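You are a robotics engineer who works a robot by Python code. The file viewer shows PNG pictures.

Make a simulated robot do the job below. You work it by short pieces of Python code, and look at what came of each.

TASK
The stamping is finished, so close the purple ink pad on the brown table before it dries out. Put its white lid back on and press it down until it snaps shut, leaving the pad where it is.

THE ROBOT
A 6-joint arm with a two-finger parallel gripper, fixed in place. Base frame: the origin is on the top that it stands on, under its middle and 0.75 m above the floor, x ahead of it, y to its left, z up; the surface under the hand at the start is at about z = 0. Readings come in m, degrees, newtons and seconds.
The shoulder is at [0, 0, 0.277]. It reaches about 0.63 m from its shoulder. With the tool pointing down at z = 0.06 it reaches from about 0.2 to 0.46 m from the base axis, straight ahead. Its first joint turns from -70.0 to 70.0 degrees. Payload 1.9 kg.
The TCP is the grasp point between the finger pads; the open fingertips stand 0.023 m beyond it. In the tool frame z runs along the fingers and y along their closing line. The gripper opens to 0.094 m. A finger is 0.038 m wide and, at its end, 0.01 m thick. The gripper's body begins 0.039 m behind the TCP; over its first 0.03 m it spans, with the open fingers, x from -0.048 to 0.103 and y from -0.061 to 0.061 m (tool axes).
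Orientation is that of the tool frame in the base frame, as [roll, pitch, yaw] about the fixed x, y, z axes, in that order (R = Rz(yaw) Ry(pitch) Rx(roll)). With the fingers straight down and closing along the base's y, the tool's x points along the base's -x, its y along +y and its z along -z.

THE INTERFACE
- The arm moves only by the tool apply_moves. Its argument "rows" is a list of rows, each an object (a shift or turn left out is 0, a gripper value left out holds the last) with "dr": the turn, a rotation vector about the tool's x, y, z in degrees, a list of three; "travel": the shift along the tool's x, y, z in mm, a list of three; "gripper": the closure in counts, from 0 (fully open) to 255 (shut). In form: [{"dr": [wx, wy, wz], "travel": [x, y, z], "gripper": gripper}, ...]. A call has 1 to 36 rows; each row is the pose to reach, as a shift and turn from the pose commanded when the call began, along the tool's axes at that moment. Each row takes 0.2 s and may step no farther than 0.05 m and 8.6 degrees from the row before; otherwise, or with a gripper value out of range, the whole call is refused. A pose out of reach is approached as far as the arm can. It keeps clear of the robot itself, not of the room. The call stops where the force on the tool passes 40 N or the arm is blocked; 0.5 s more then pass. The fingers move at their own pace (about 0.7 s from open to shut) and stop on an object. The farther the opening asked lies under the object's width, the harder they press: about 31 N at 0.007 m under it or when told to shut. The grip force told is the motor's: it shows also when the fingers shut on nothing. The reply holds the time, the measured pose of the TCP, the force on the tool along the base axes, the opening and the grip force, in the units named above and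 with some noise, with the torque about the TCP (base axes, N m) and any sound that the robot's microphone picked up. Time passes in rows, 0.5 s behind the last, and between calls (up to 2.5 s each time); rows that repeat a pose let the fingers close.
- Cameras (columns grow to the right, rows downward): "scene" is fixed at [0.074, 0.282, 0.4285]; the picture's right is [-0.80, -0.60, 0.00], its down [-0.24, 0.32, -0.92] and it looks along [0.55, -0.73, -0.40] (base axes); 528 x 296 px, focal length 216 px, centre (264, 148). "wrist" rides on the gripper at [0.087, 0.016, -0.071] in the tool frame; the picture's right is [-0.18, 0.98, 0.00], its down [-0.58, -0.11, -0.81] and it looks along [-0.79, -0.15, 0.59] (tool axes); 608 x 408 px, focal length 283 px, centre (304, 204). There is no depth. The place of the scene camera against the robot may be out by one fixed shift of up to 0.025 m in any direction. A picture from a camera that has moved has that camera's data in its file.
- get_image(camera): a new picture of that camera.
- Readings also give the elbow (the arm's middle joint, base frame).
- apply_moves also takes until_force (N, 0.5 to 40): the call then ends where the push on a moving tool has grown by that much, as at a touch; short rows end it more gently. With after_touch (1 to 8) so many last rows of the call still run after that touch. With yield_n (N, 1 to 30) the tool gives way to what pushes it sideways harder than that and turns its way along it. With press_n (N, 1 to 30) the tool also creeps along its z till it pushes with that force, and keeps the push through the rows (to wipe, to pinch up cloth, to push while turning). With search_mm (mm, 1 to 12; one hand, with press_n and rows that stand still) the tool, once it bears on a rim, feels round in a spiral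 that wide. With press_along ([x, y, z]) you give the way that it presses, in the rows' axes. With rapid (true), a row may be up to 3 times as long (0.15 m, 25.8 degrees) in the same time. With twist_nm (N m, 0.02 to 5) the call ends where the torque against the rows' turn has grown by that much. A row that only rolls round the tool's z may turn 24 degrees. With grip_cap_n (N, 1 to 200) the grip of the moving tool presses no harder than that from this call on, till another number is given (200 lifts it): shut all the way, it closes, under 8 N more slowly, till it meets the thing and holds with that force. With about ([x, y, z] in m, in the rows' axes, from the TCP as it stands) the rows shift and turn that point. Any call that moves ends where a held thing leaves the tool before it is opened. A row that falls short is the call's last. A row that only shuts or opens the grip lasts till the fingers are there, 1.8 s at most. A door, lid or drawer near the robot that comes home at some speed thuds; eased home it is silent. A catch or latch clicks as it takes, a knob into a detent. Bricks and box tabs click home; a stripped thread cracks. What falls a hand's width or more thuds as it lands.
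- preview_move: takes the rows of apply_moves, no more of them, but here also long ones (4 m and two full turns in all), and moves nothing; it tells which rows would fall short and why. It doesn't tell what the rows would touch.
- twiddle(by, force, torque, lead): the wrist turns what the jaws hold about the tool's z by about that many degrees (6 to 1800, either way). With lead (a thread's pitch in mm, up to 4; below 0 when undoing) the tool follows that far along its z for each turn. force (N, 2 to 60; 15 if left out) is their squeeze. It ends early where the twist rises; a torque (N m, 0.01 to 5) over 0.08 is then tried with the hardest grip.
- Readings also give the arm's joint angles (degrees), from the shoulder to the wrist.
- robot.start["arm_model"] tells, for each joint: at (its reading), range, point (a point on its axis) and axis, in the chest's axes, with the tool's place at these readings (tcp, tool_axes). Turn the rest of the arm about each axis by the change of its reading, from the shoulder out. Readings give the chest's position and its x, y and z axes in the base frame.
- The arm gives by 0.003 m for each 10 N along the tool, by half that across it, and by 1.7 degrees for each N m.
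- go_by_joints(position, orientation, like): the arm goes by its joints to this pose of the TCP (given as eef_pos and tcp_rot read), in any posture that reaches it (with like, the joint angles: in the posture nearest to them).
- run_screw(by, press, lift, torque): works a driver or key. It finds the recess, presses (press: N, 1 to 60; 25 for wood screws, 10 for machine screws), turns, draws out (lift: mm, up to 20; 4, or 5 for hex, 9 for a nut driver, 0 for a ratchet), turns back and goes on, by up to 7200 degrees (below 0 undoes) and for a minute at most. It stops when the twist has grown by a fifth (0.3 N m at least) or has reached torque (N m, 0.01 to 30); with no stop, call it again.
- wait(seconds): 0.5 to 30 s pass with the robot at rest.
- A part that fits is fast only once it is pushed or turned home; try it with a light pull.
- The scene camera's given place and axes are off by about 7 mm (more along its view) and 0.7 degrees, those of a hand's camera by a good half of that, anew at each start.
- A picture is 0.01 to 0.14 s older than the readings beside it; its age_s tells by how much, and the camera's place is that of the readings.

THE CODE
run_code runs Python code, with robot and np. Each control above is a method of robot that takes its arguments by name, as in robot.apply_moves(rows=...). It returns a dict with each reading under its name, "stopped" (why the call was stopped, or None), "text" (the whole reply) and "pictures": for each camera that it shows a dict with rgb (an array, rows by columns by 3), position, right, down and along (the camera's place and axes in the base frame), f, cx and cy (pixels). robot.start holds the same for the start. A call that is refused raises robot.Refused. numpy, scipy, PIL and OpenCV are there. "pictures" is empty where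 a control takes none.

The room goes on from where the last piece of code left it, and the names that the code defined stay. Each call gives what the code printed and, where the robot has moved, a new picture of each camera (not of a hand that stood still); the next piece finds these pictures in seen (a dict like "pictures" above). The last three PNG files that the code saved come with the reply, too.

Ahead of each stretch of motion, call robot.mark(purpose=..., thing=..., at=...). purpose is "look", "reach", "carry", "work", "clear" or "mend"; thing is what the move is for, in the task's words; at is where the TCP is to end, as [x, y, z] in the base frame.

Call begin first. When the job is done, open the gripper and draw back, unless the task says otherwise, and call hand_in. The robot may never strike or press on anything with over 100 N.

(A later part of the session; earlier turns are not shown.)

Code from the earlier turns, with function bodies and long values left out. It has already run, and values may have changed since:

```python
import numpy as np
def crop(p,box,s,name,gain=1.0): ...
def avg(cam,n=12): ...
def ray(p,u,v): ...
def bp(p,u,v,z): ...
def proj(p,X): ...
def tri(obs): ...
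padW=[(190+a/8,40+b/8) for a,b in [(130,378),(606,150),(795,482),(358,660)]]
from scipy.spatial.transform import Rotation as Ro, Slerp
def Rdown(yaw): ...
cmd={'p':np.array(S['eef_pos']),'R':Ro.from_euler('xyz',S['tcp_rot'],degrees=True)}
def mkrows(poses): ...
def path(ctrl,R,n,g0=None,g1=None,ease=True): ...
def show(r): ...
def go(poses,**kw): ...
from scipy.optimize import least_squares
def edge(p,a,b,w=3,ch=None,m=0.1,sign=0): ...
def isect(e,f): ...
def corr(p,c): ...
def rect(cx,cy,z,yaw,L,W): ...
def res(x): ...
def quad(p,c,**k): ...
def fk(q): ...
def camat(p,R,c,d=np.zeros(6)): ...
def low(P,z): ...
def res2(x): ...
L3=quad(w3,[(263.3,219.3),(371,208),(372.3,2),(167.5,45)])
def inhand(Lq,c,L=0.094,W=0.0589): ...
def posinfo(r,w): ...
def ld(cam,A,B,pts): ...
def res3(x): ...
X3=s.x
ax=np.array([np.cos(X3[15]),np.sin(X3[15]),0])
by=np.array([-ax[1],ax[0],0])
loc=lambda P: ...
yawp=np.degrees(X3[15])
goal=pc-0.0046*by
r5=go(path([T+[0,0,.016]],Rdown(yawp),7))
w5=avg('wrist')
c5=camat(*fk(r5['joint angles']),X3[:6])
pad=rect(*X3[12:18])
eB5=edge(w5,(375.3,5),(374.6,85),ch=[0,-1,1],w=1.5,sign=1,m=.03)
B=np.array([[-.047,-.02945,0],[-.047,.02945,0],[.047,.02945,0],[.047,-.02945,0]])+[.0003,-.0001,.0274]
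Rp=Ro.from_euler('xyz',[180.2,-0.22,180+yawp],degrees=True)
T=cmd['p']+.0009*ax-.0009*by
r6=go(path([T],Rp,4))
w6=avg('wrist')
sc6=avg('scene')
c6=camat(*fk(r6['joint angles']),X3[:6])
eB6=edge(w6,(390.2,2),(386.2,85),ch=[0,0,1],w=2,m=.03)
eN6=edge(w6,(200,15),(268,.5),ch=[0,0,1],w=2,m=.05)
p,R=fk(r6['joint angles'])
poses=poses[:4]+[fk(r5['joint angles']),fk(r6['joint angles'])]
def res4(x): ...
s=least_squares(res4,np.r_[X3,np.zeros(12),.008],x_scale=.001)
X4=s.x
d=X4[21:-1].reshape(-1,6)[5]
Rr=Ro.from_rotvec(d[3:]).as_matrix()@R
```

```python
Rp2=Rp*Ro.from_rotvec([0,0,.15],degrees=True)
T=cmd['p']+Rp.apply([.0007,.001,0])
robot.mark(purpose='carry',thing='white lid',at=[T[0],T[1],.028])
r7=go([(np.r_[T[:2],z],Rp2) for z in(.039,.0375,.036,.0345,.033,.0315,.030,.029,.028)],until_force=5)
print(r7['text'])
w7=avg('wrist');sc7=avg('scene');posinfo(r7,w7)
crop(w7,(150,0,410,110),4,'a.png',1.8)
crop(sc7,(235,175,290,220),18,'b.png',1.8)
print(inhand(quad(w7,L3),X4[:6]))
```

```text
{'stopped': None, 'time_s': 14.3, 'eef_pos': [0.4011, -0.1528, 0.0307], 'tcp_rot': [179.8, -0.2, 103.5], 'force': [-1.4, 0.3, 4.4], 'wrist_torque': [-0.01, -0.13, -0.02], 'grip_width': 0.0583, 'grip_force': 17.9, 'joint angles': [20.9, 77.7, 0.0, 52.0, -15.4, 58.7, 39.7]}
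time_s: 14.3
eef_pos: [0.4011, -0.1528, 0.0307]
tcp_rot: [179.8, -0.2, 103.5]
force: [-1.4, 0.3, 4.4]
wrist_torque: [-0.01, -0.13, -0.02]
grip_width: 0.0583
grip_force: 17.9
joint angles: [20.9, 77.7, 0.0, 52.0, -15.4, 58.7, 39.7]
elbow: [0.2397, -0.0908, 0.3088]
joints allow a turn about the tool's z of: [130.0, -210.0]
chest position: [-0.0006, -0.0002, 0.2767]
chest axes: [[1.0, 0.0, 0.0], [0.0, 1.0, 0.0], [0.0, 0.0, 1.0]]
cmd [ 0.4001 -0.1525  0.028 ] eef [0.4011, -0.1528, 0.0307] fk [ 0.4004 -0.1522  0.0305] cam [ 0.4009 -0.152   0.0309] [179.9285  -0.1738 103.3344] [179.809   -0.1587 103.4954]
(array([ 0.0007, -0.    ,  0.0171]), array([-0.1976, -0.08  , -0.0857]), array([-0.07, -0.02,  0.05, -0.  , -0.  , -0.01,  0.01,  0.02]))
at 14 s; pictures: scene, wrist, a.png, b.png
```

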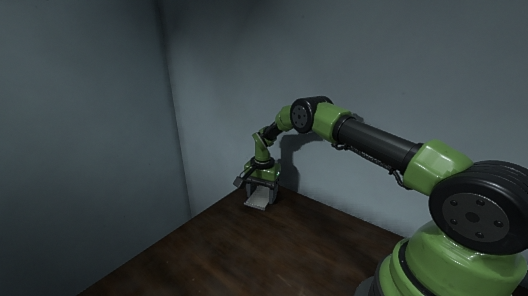

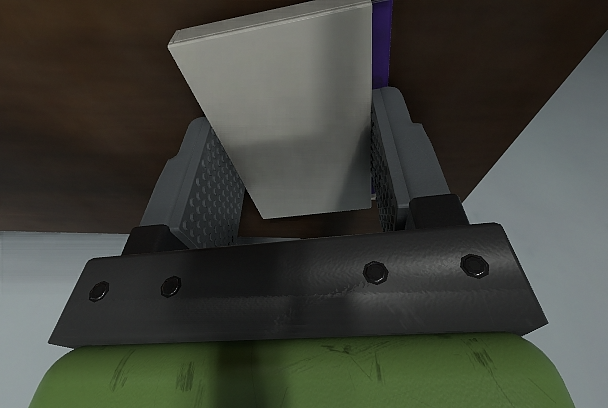

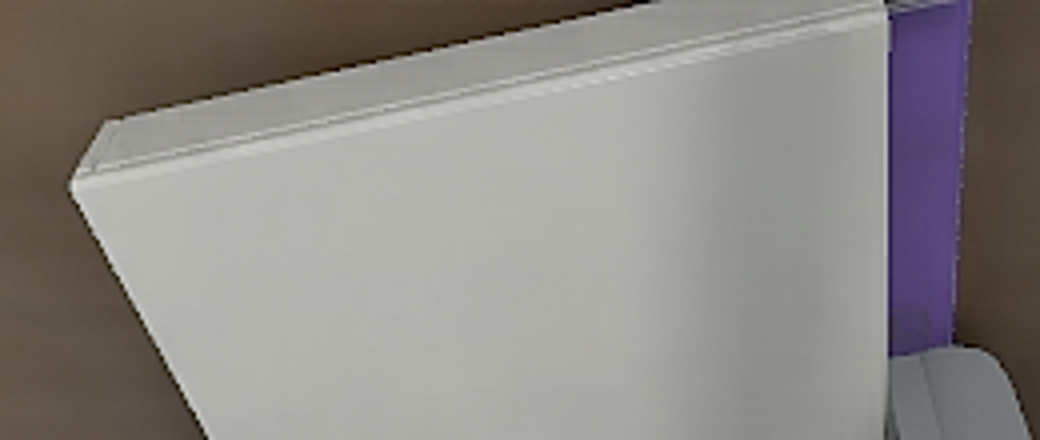

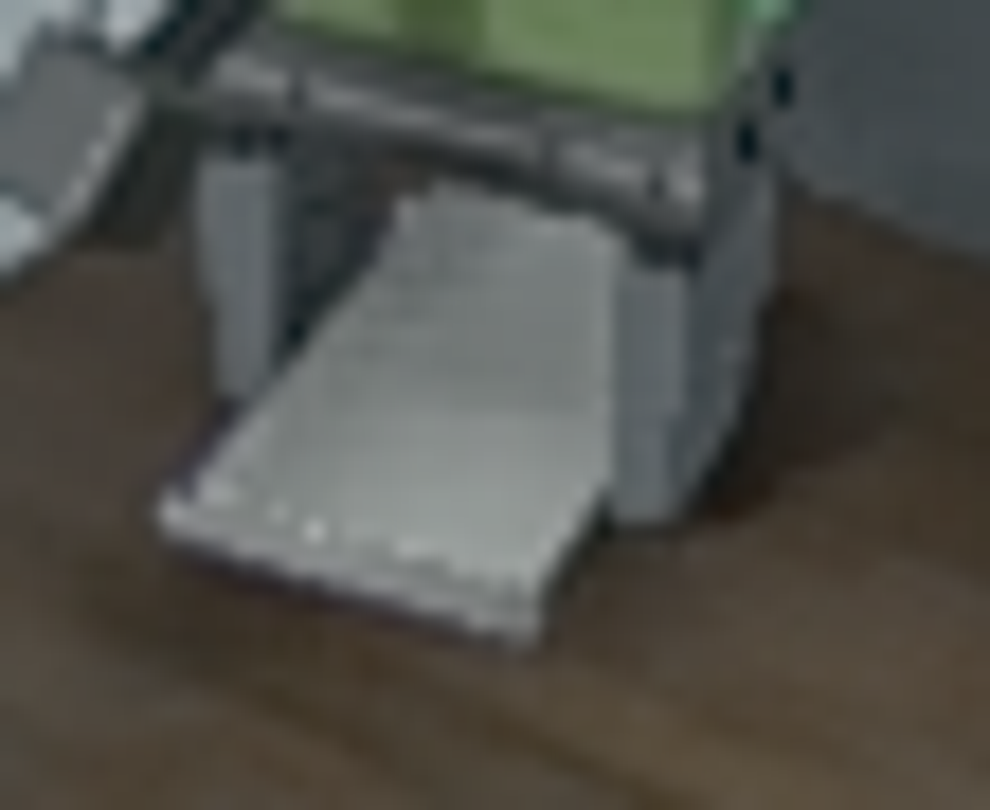

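```python
xy=cmd['p'][:2].copy()
robot.mark(purpose='clear',thing='white lid',at=[*xy,.046])
r8=go([(np.r_[xy,z],Rp2,g) for z,g in((.031,None),(.0312,70),(.032,70),(.038,70),(.046,70))])
print(r8['text'])
w8=avg('wrist');sc8=avg('scene');posinfo(r8,w8)
crop(w8,(150,0,450,230),4,'a.png',1.6)
crop(sc8,(235,175,290,220),18,'b.png',1.8)
```

```text
{'stopped': None, 'time_s': 16.0, 'eef_pos': [0.3989, -0.1512, 0.0458], 'tcp_rot': [-179.8, 0.1, 103.4], 'force': [0.5, -0.1, 0.1], 'wrist_torque': [-0.03, 0.02, -0.03], 'grip_width': 0.0683, 'grip_force': 0.1, 'joint angles': [20.7, 75.1, 0.0, 53.7, -16.3, 60.0, 40.0]}
time_s: 16.0
eef_pos: [0.3989, -0.1512, 0.0458]
tcp_rot: [-179.8, 0.1, 103.4]
force: [0.5, -0.1, 0.1]
wrist_torque: [-0.03, 0.02, -0.03]
grip_width: 0.0683
grip_force: 0.1
joint angles: [20.7, 75.1, 0.0, 53.7, -16.3, 60.0, 40.0]
elbow: [0.2402, -0.092, 0.3216]
joints allow a turn about the tool's z of: [130.0, -210.0]
chest position: [-0.0006, -0.0002, 0.2767]
chest axes: [[1.0, 0.0, 0.0], [0.0, 1.0, 0.0], [0.0, 0.0, 1.0]]
cmd [ 0.4001 -0.1525  0.046 ] eef [0.3989, -0.1512, 0.0458] fk [ 0.4    -0.1517  0.0448] cam [ 0.401  -0.1517  0.0453] [-179.6872    0.1702  103.3039] [-179.8213    0.0593  103.3149]
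at 16 s; pictures: scene, wrist, a.png, b.png
```

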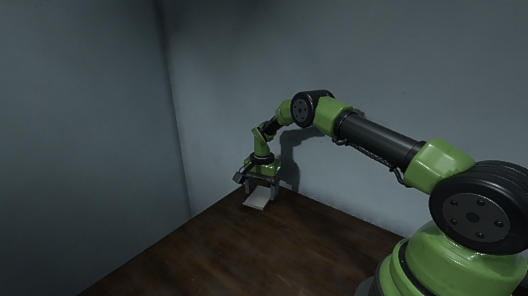

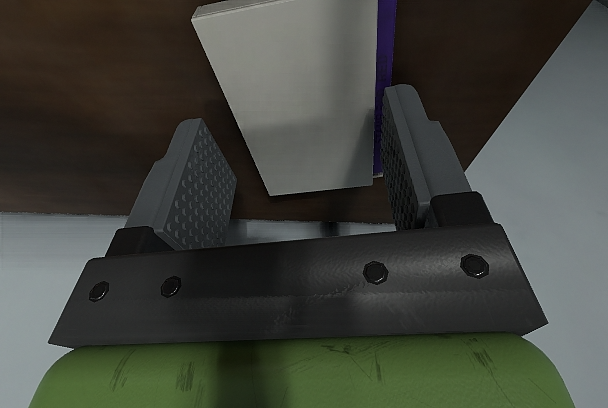

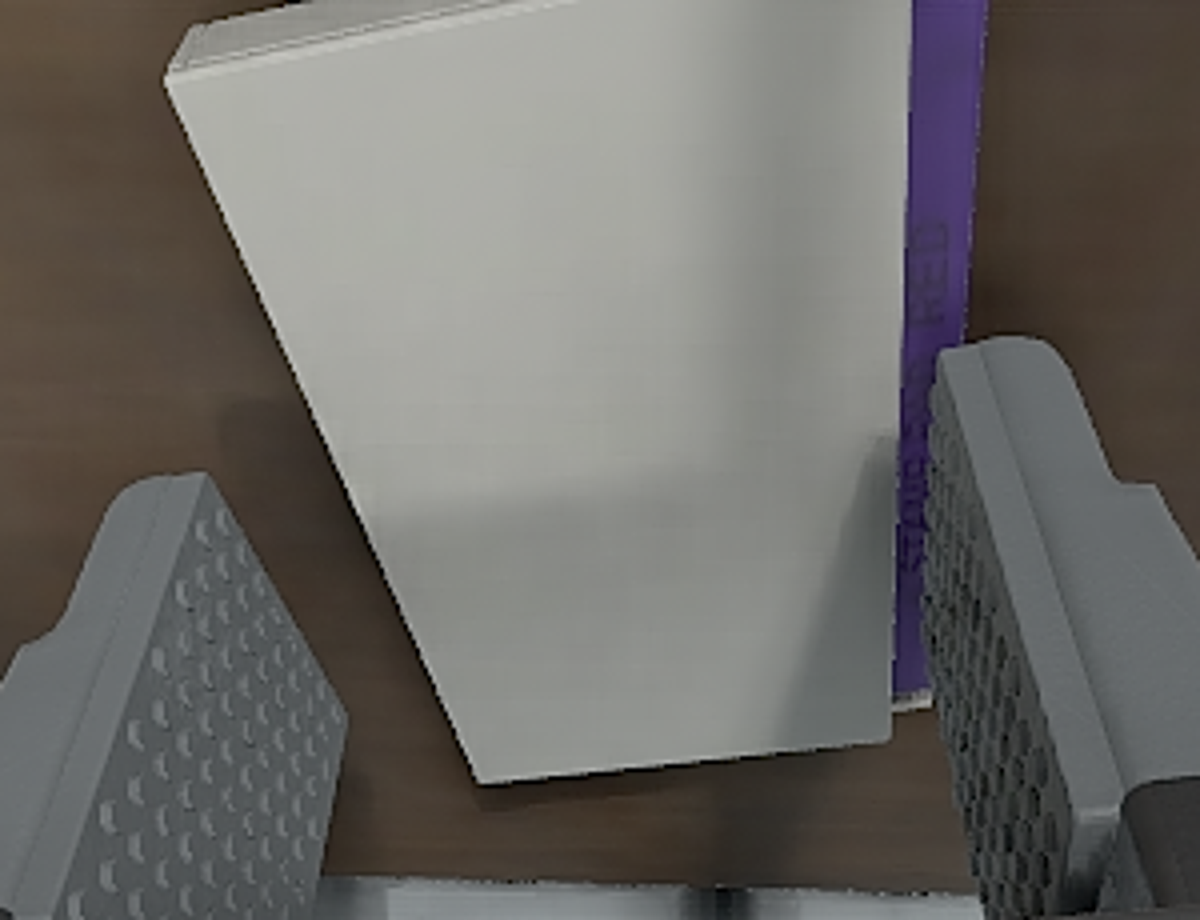

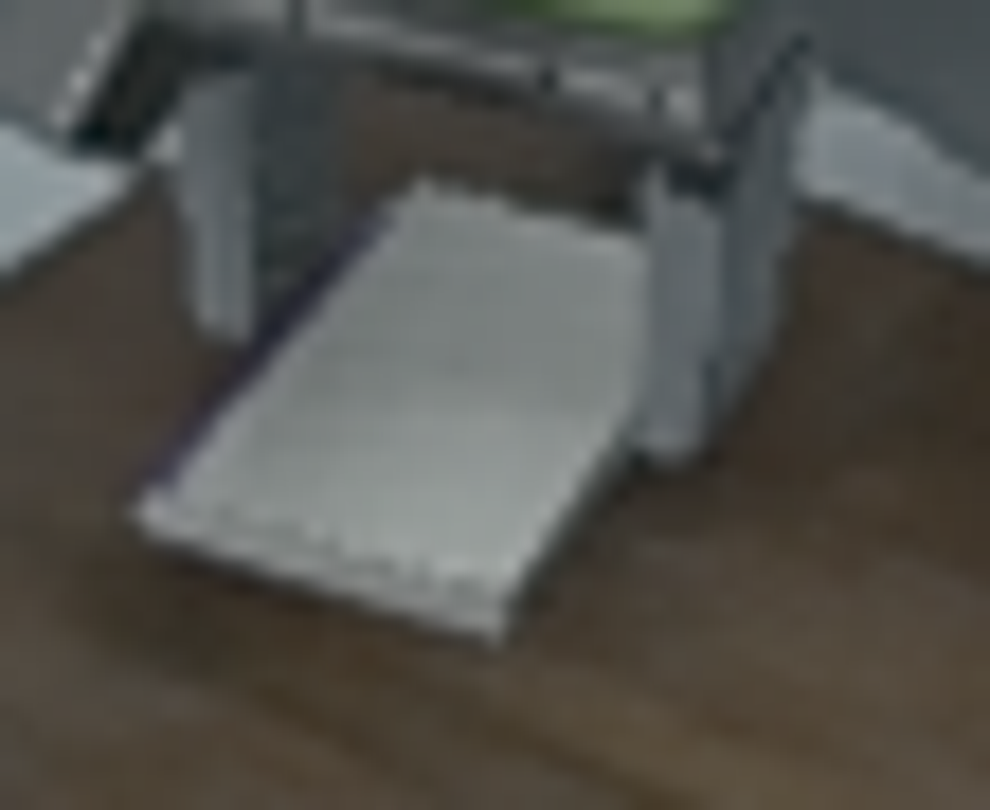

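```python
def lidpose(w,r,c):
    E=[edge(w,a,b,w=2.5) for a,b in c]
    Q=np.array([isect(E[i-1],E[i]) for i in range(4)])
    t,rv,f=inhand(Q,X4[:6],*X4[10:12]);p,R=fk(r['joint angles'])
    Rl=R@Ro.from_rotvec(rv,degrees=True).as_matrix()
    print(Q,t,rv,f,'base',p+R@t,Ro.from_matrix(Rl).as_euler('xyz',degrees=True));return p+R@t,Rl
lp,Rl=lidpose(w8,r8,[((269.5,196.3),(373,185.3)),((373,185.3),(378,0)),((290,0),(191,20.5)),((191,20.5),(269.5,196.3))])
c8=camat(*fk(r8['joint angles']),X4[:6])
e=edge(w8,(397.3,1),(391.3,84),ch=[0,0,1],w=2,m=.03);print([loc(bp(c8,*q,.0061)) for q in e],loc(lp))
c7=camat(*fk(r7['joint angles']),X4[:6])
e=edge(w7,(393,2),(388.5,85),ch=[0,0,1],w=2,m=.03);print([loc(bp(c7,*q,.0061)) for q in e],loc(fk(r7['joint angles'])[0]))
```

```text
[[269.7426 196.1352]
 [372.7987 185.2849]
 [378.3928 -20.0213]
 [190.3618  19.1864]] [0.0007 0.0032 0.0325] [-0.1437  0.041   0.7391] [ 0.1   0.01 -0.09  0.02  0.01 -0.01 -0.02 -0.01] base [ 0.4029 -0.1503  0.0124] [-179.9655    0.0197  102.5757]
[array([-0.0373,  0.036 ,  0.0061]), array([-0.0098,  0.0356,  0.0061])] [-0.0004 -0.0012  0.0124]
[array([-0.0422,  0.0322,  0.0061]), array([-0.0182,  0.0321,  0.0061])] [ 0.0008 -0.0042  0.0305]
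at 16 s; pictures: none, as the robot has not moved
```

```python
xy0=cmd['p'][:2].copy();xy=lp[:2]+[.0007,-.0003]
robot.mark(purpose='work',thing='white lid',at=[*xy,.034])
rows=[(np.r_[xy0+(xy-xy0)*f,z],Rp2,255) for f,z in((.3,.045),(.6,.0438),(.9,.0425),(1,.041),(1,.0392),(1,.037),(1,.035),(1,.033),(1,.031),(1,.029),(1,.027),(1,.0255),(1,.024))]
r9=go(rows,until_force=28,grip_cap_n=200)
print(r9['text'])
w9=avg('wrist');sc9=avg('scene');posinfo(r9,w9)
crop(w9,(150,0,450,230),4,'a.png',1.6)
crop(sc9,(235,175,290,220),18,'b.png',1.8)
```

```text
{'stopped': "stopped in row 13: the force on the tool changed by as much as was asked; the commanded pose now lies on the row's line, as far along as the tool got", 'time_s': 19.4, 'eef_pos': [0.4035, -0.1501, 0.0361], 'tcp_rot': [-179.8, 0.0, 103.4], 'force': [0.0, -0.3, 1.9], 'wrist_torque': [-0.02, 0.01, -0.01], 'grip_width': 0.0, 'grip_force': 22.6, 'joint angles': [20.4, 77.8, 0.0, 49.9, -16.7, 61.3, 39.9]}
time_s: 19.4
eef_pos: [0.4035, -0.1501, 0.0361]
tcp_rot: [-179.8, 0.0, 103.4]
force: [0.0, -0.3, 1.9]
wrist_torque: [-0.02, 0.01, -0.01]
grip_width: 0.0
grip_force: 22.6
joint angles: [20.4, 77.8, 0.0, 49.9, -16.7, 61.3, 39.9]
elbow: [0.2411, -0.0909, 0.3066]
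joints allow a turn about the tool's z of: [130.0, -210.0]
chest position: [-0.0006, -0.0002, 0.2767]
chest axes: [[1.0, 0.0, 0.0], [0.0, 1.0, 0.0], [0.0, 0.0, 1.0]]
heard: snap
stopped in row 13: the force on the tool changed by as much as was asked; the commanded pose now lies on the row's line, as far along as the tool got
cmd [ 0.4035 -0.1501  0.0361] eef [0.4035, -0.1501, 0.0361] fk [ 0.4044 -0.151   0.0361] cam [ 0.4058 -0.1508  0.0357] [-179.7322    0.2072  103.3631] [-179.8376    0.0718  103.3088]
at 19 s; pictures: scene, wrist, a.png, b.png
```

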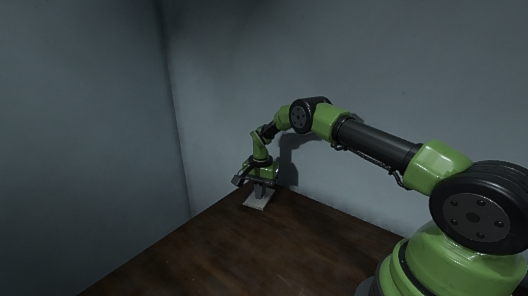

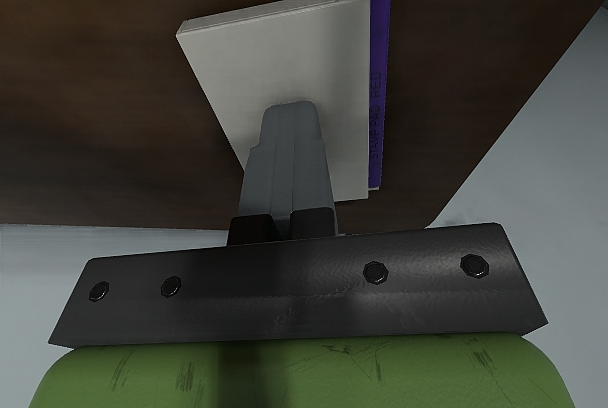

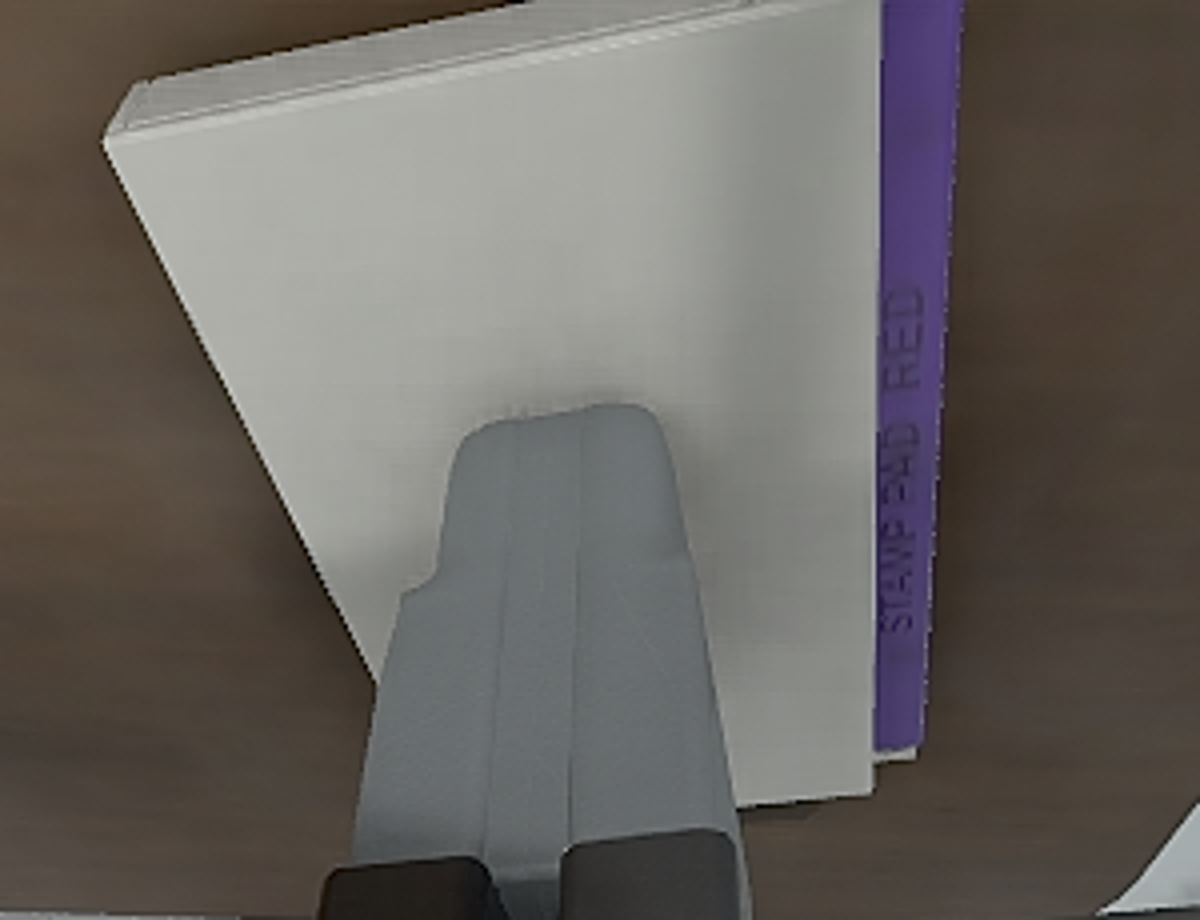

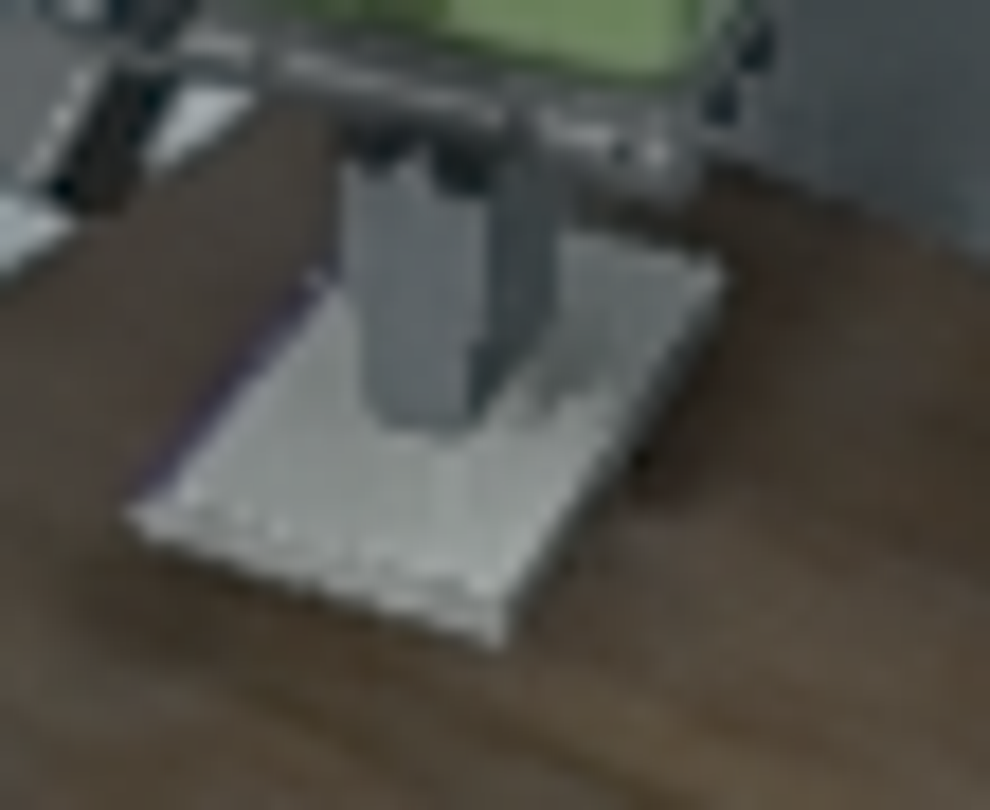

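```python
lp9,_=lidpose(w9,r9,[((335,202),(368.5,198.3)),((368.5,198.3),(370.5,0)),((340,2.2),(175.5,36.5)),((175.5,36.5),(244,171))])
p0=cmd['p'].copy();T=p0+[0,0,.09]-.035*ax-.01*by
robot.mark(purpose='clear',thing='white lid',at=T.tolist())
P=path([p0+[0,0,.05],T],Rp2,7)
P=[(p[0],p[1],g) for p,g in zip(P,(255,230,170,110,50,0,0))]
r10=go(P);print(r10['text'])
w10=avg('wrist');sc10=avg('scene')
crop(w10,(230,0,420,170),6,'a.png',1.6)
crop(sc10,(235,175,290,220),18,'b.png',1.8)
```

```text
[[263.1581 208.551 ]
 [368.4282 198.3943]
 [370.2951  -4.2778]
 [174.8565  34.7004]] [ 0.0001 -0.0002  0.0243] [-0.3116  0.0752  0.7721] [ 0.11 -0.01 -0.12  0.04  0.02 -0.03 -0.01  0.01] base [ 0.4041 -0.151   0.0118] [179.8504  -0.0033 102.5367]
{'stopped': None, 'time_s': 21.4, 'eef_pos': [0.3841, -0.1187, 0.1258], 'tcp_rot': [-179.9, -0.2, 103.4], 'force': [-0.1, 0.1, 0.7], 'wrist_torque': [-0.01, 0.03, 0.0], 'grip_width': 0.094, 'grip_force': 0.1, 'joint angles': [17.2, 56.7, 0.0, 71.4, -16.3, 60.9, 42.9]}
time_s: 21.4
eef_pos: [0.3841, -0.1187, 0.1258]
tcp_rot: [-179.9, -0.2, 103.4]
force: [-0.1, 0.1, 0.7]
wrist_torque: [-0.01, 0.03, 0.0]
grip_width: 0.094
grip_force: 0.1
joint angles: [17.2, 56.7, 0.0, 71.4, -16.3, 60.9, 42.9]
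elbow: [0.2198, -0.0683, 0.3978]
joints allow a turn about the tool's z of: [130.0, -210.0]
chest position: [-0.0006, -0.0002, 0.2767]
chest axes: [[1.0, 0.0, 0.0], [0.0, 1.0, 0.0], [0.0, 0.0, 1.0]]
at 21 s; pictures: scene, wrist, a.png, b.png
```

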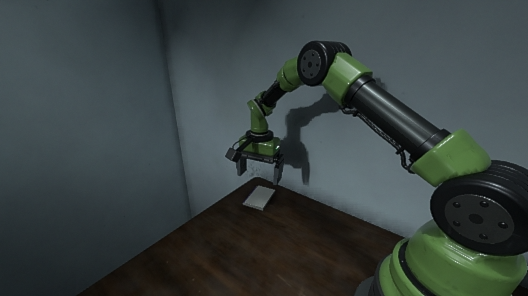

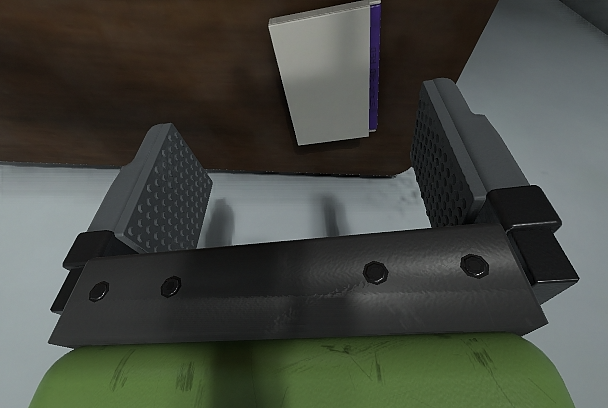

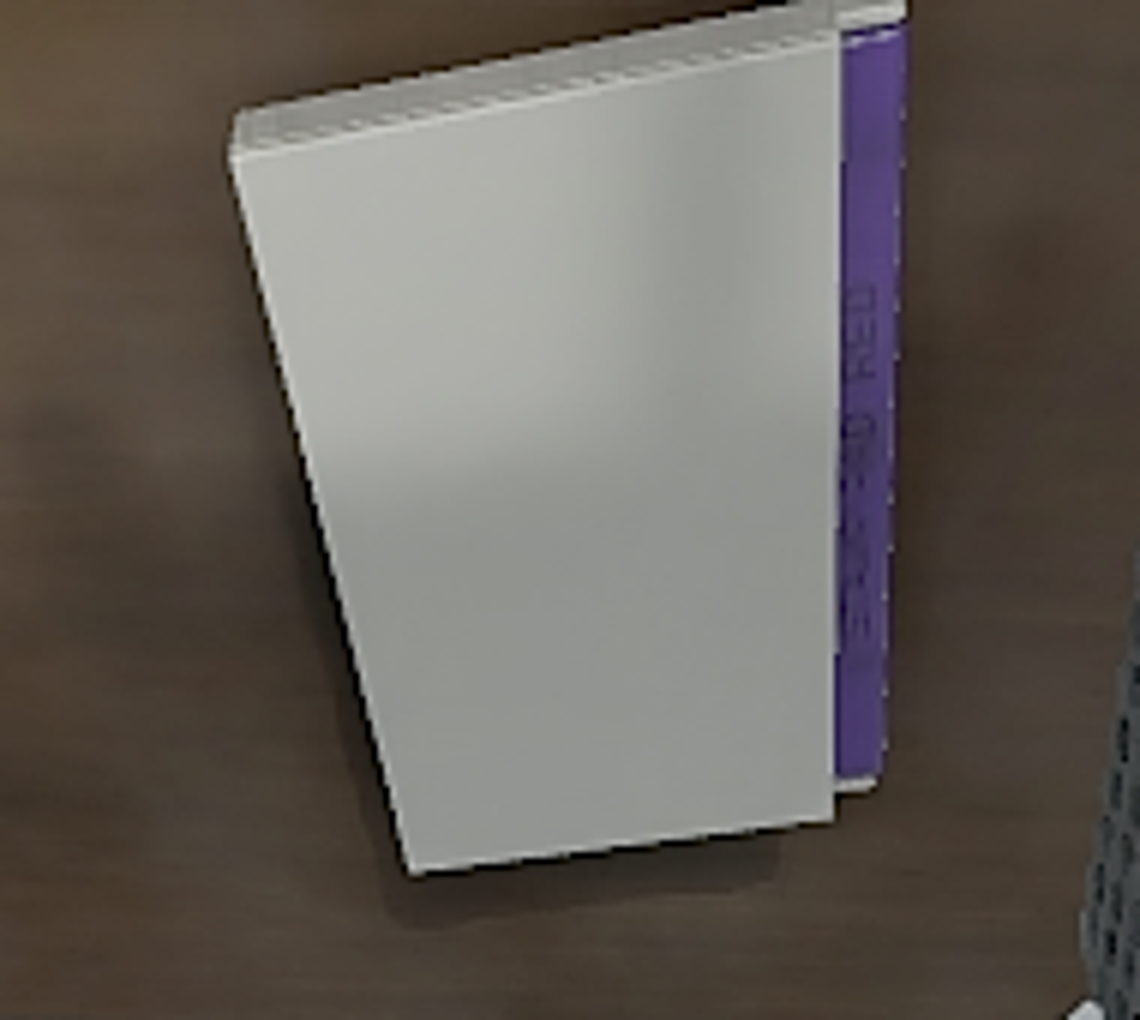

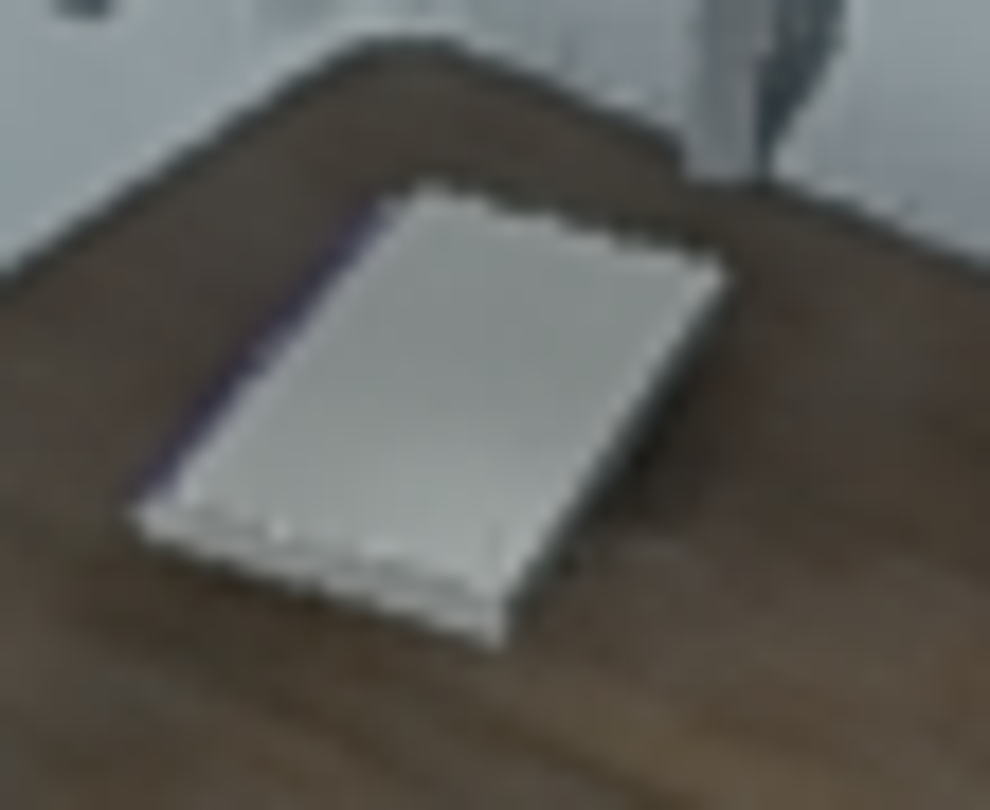

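```python
q=[(298.3,146),(369.2,137),(370,5.5),(268,26)]
lp10,_=lidpose(w10,r10,[(q[i],q[(i+1)%4]) for i in range(4)]);print(lp10[:2]-goal[:2])
```

```text
[[298.1641 145.7076]
 [368.8549 136.5475]
 [370.426    5.4991]
 [268.1153  26.073 ]] [-0.0354  0.0114  0.1132] [ 0.4088 -0.1773  0.904 ] [ 0.11  0.17  0.02 -0.17  0.    0.19 -0.09 -0.2 ] base [ 0.4036 -0.1504  0.012 ] [-179.485     0.04    102.5606]
[0.0038 0.0011]
at 21 s; pictures: none, as the robot has not moved
```

Request:
hand_in()

```text
Handed in.
```

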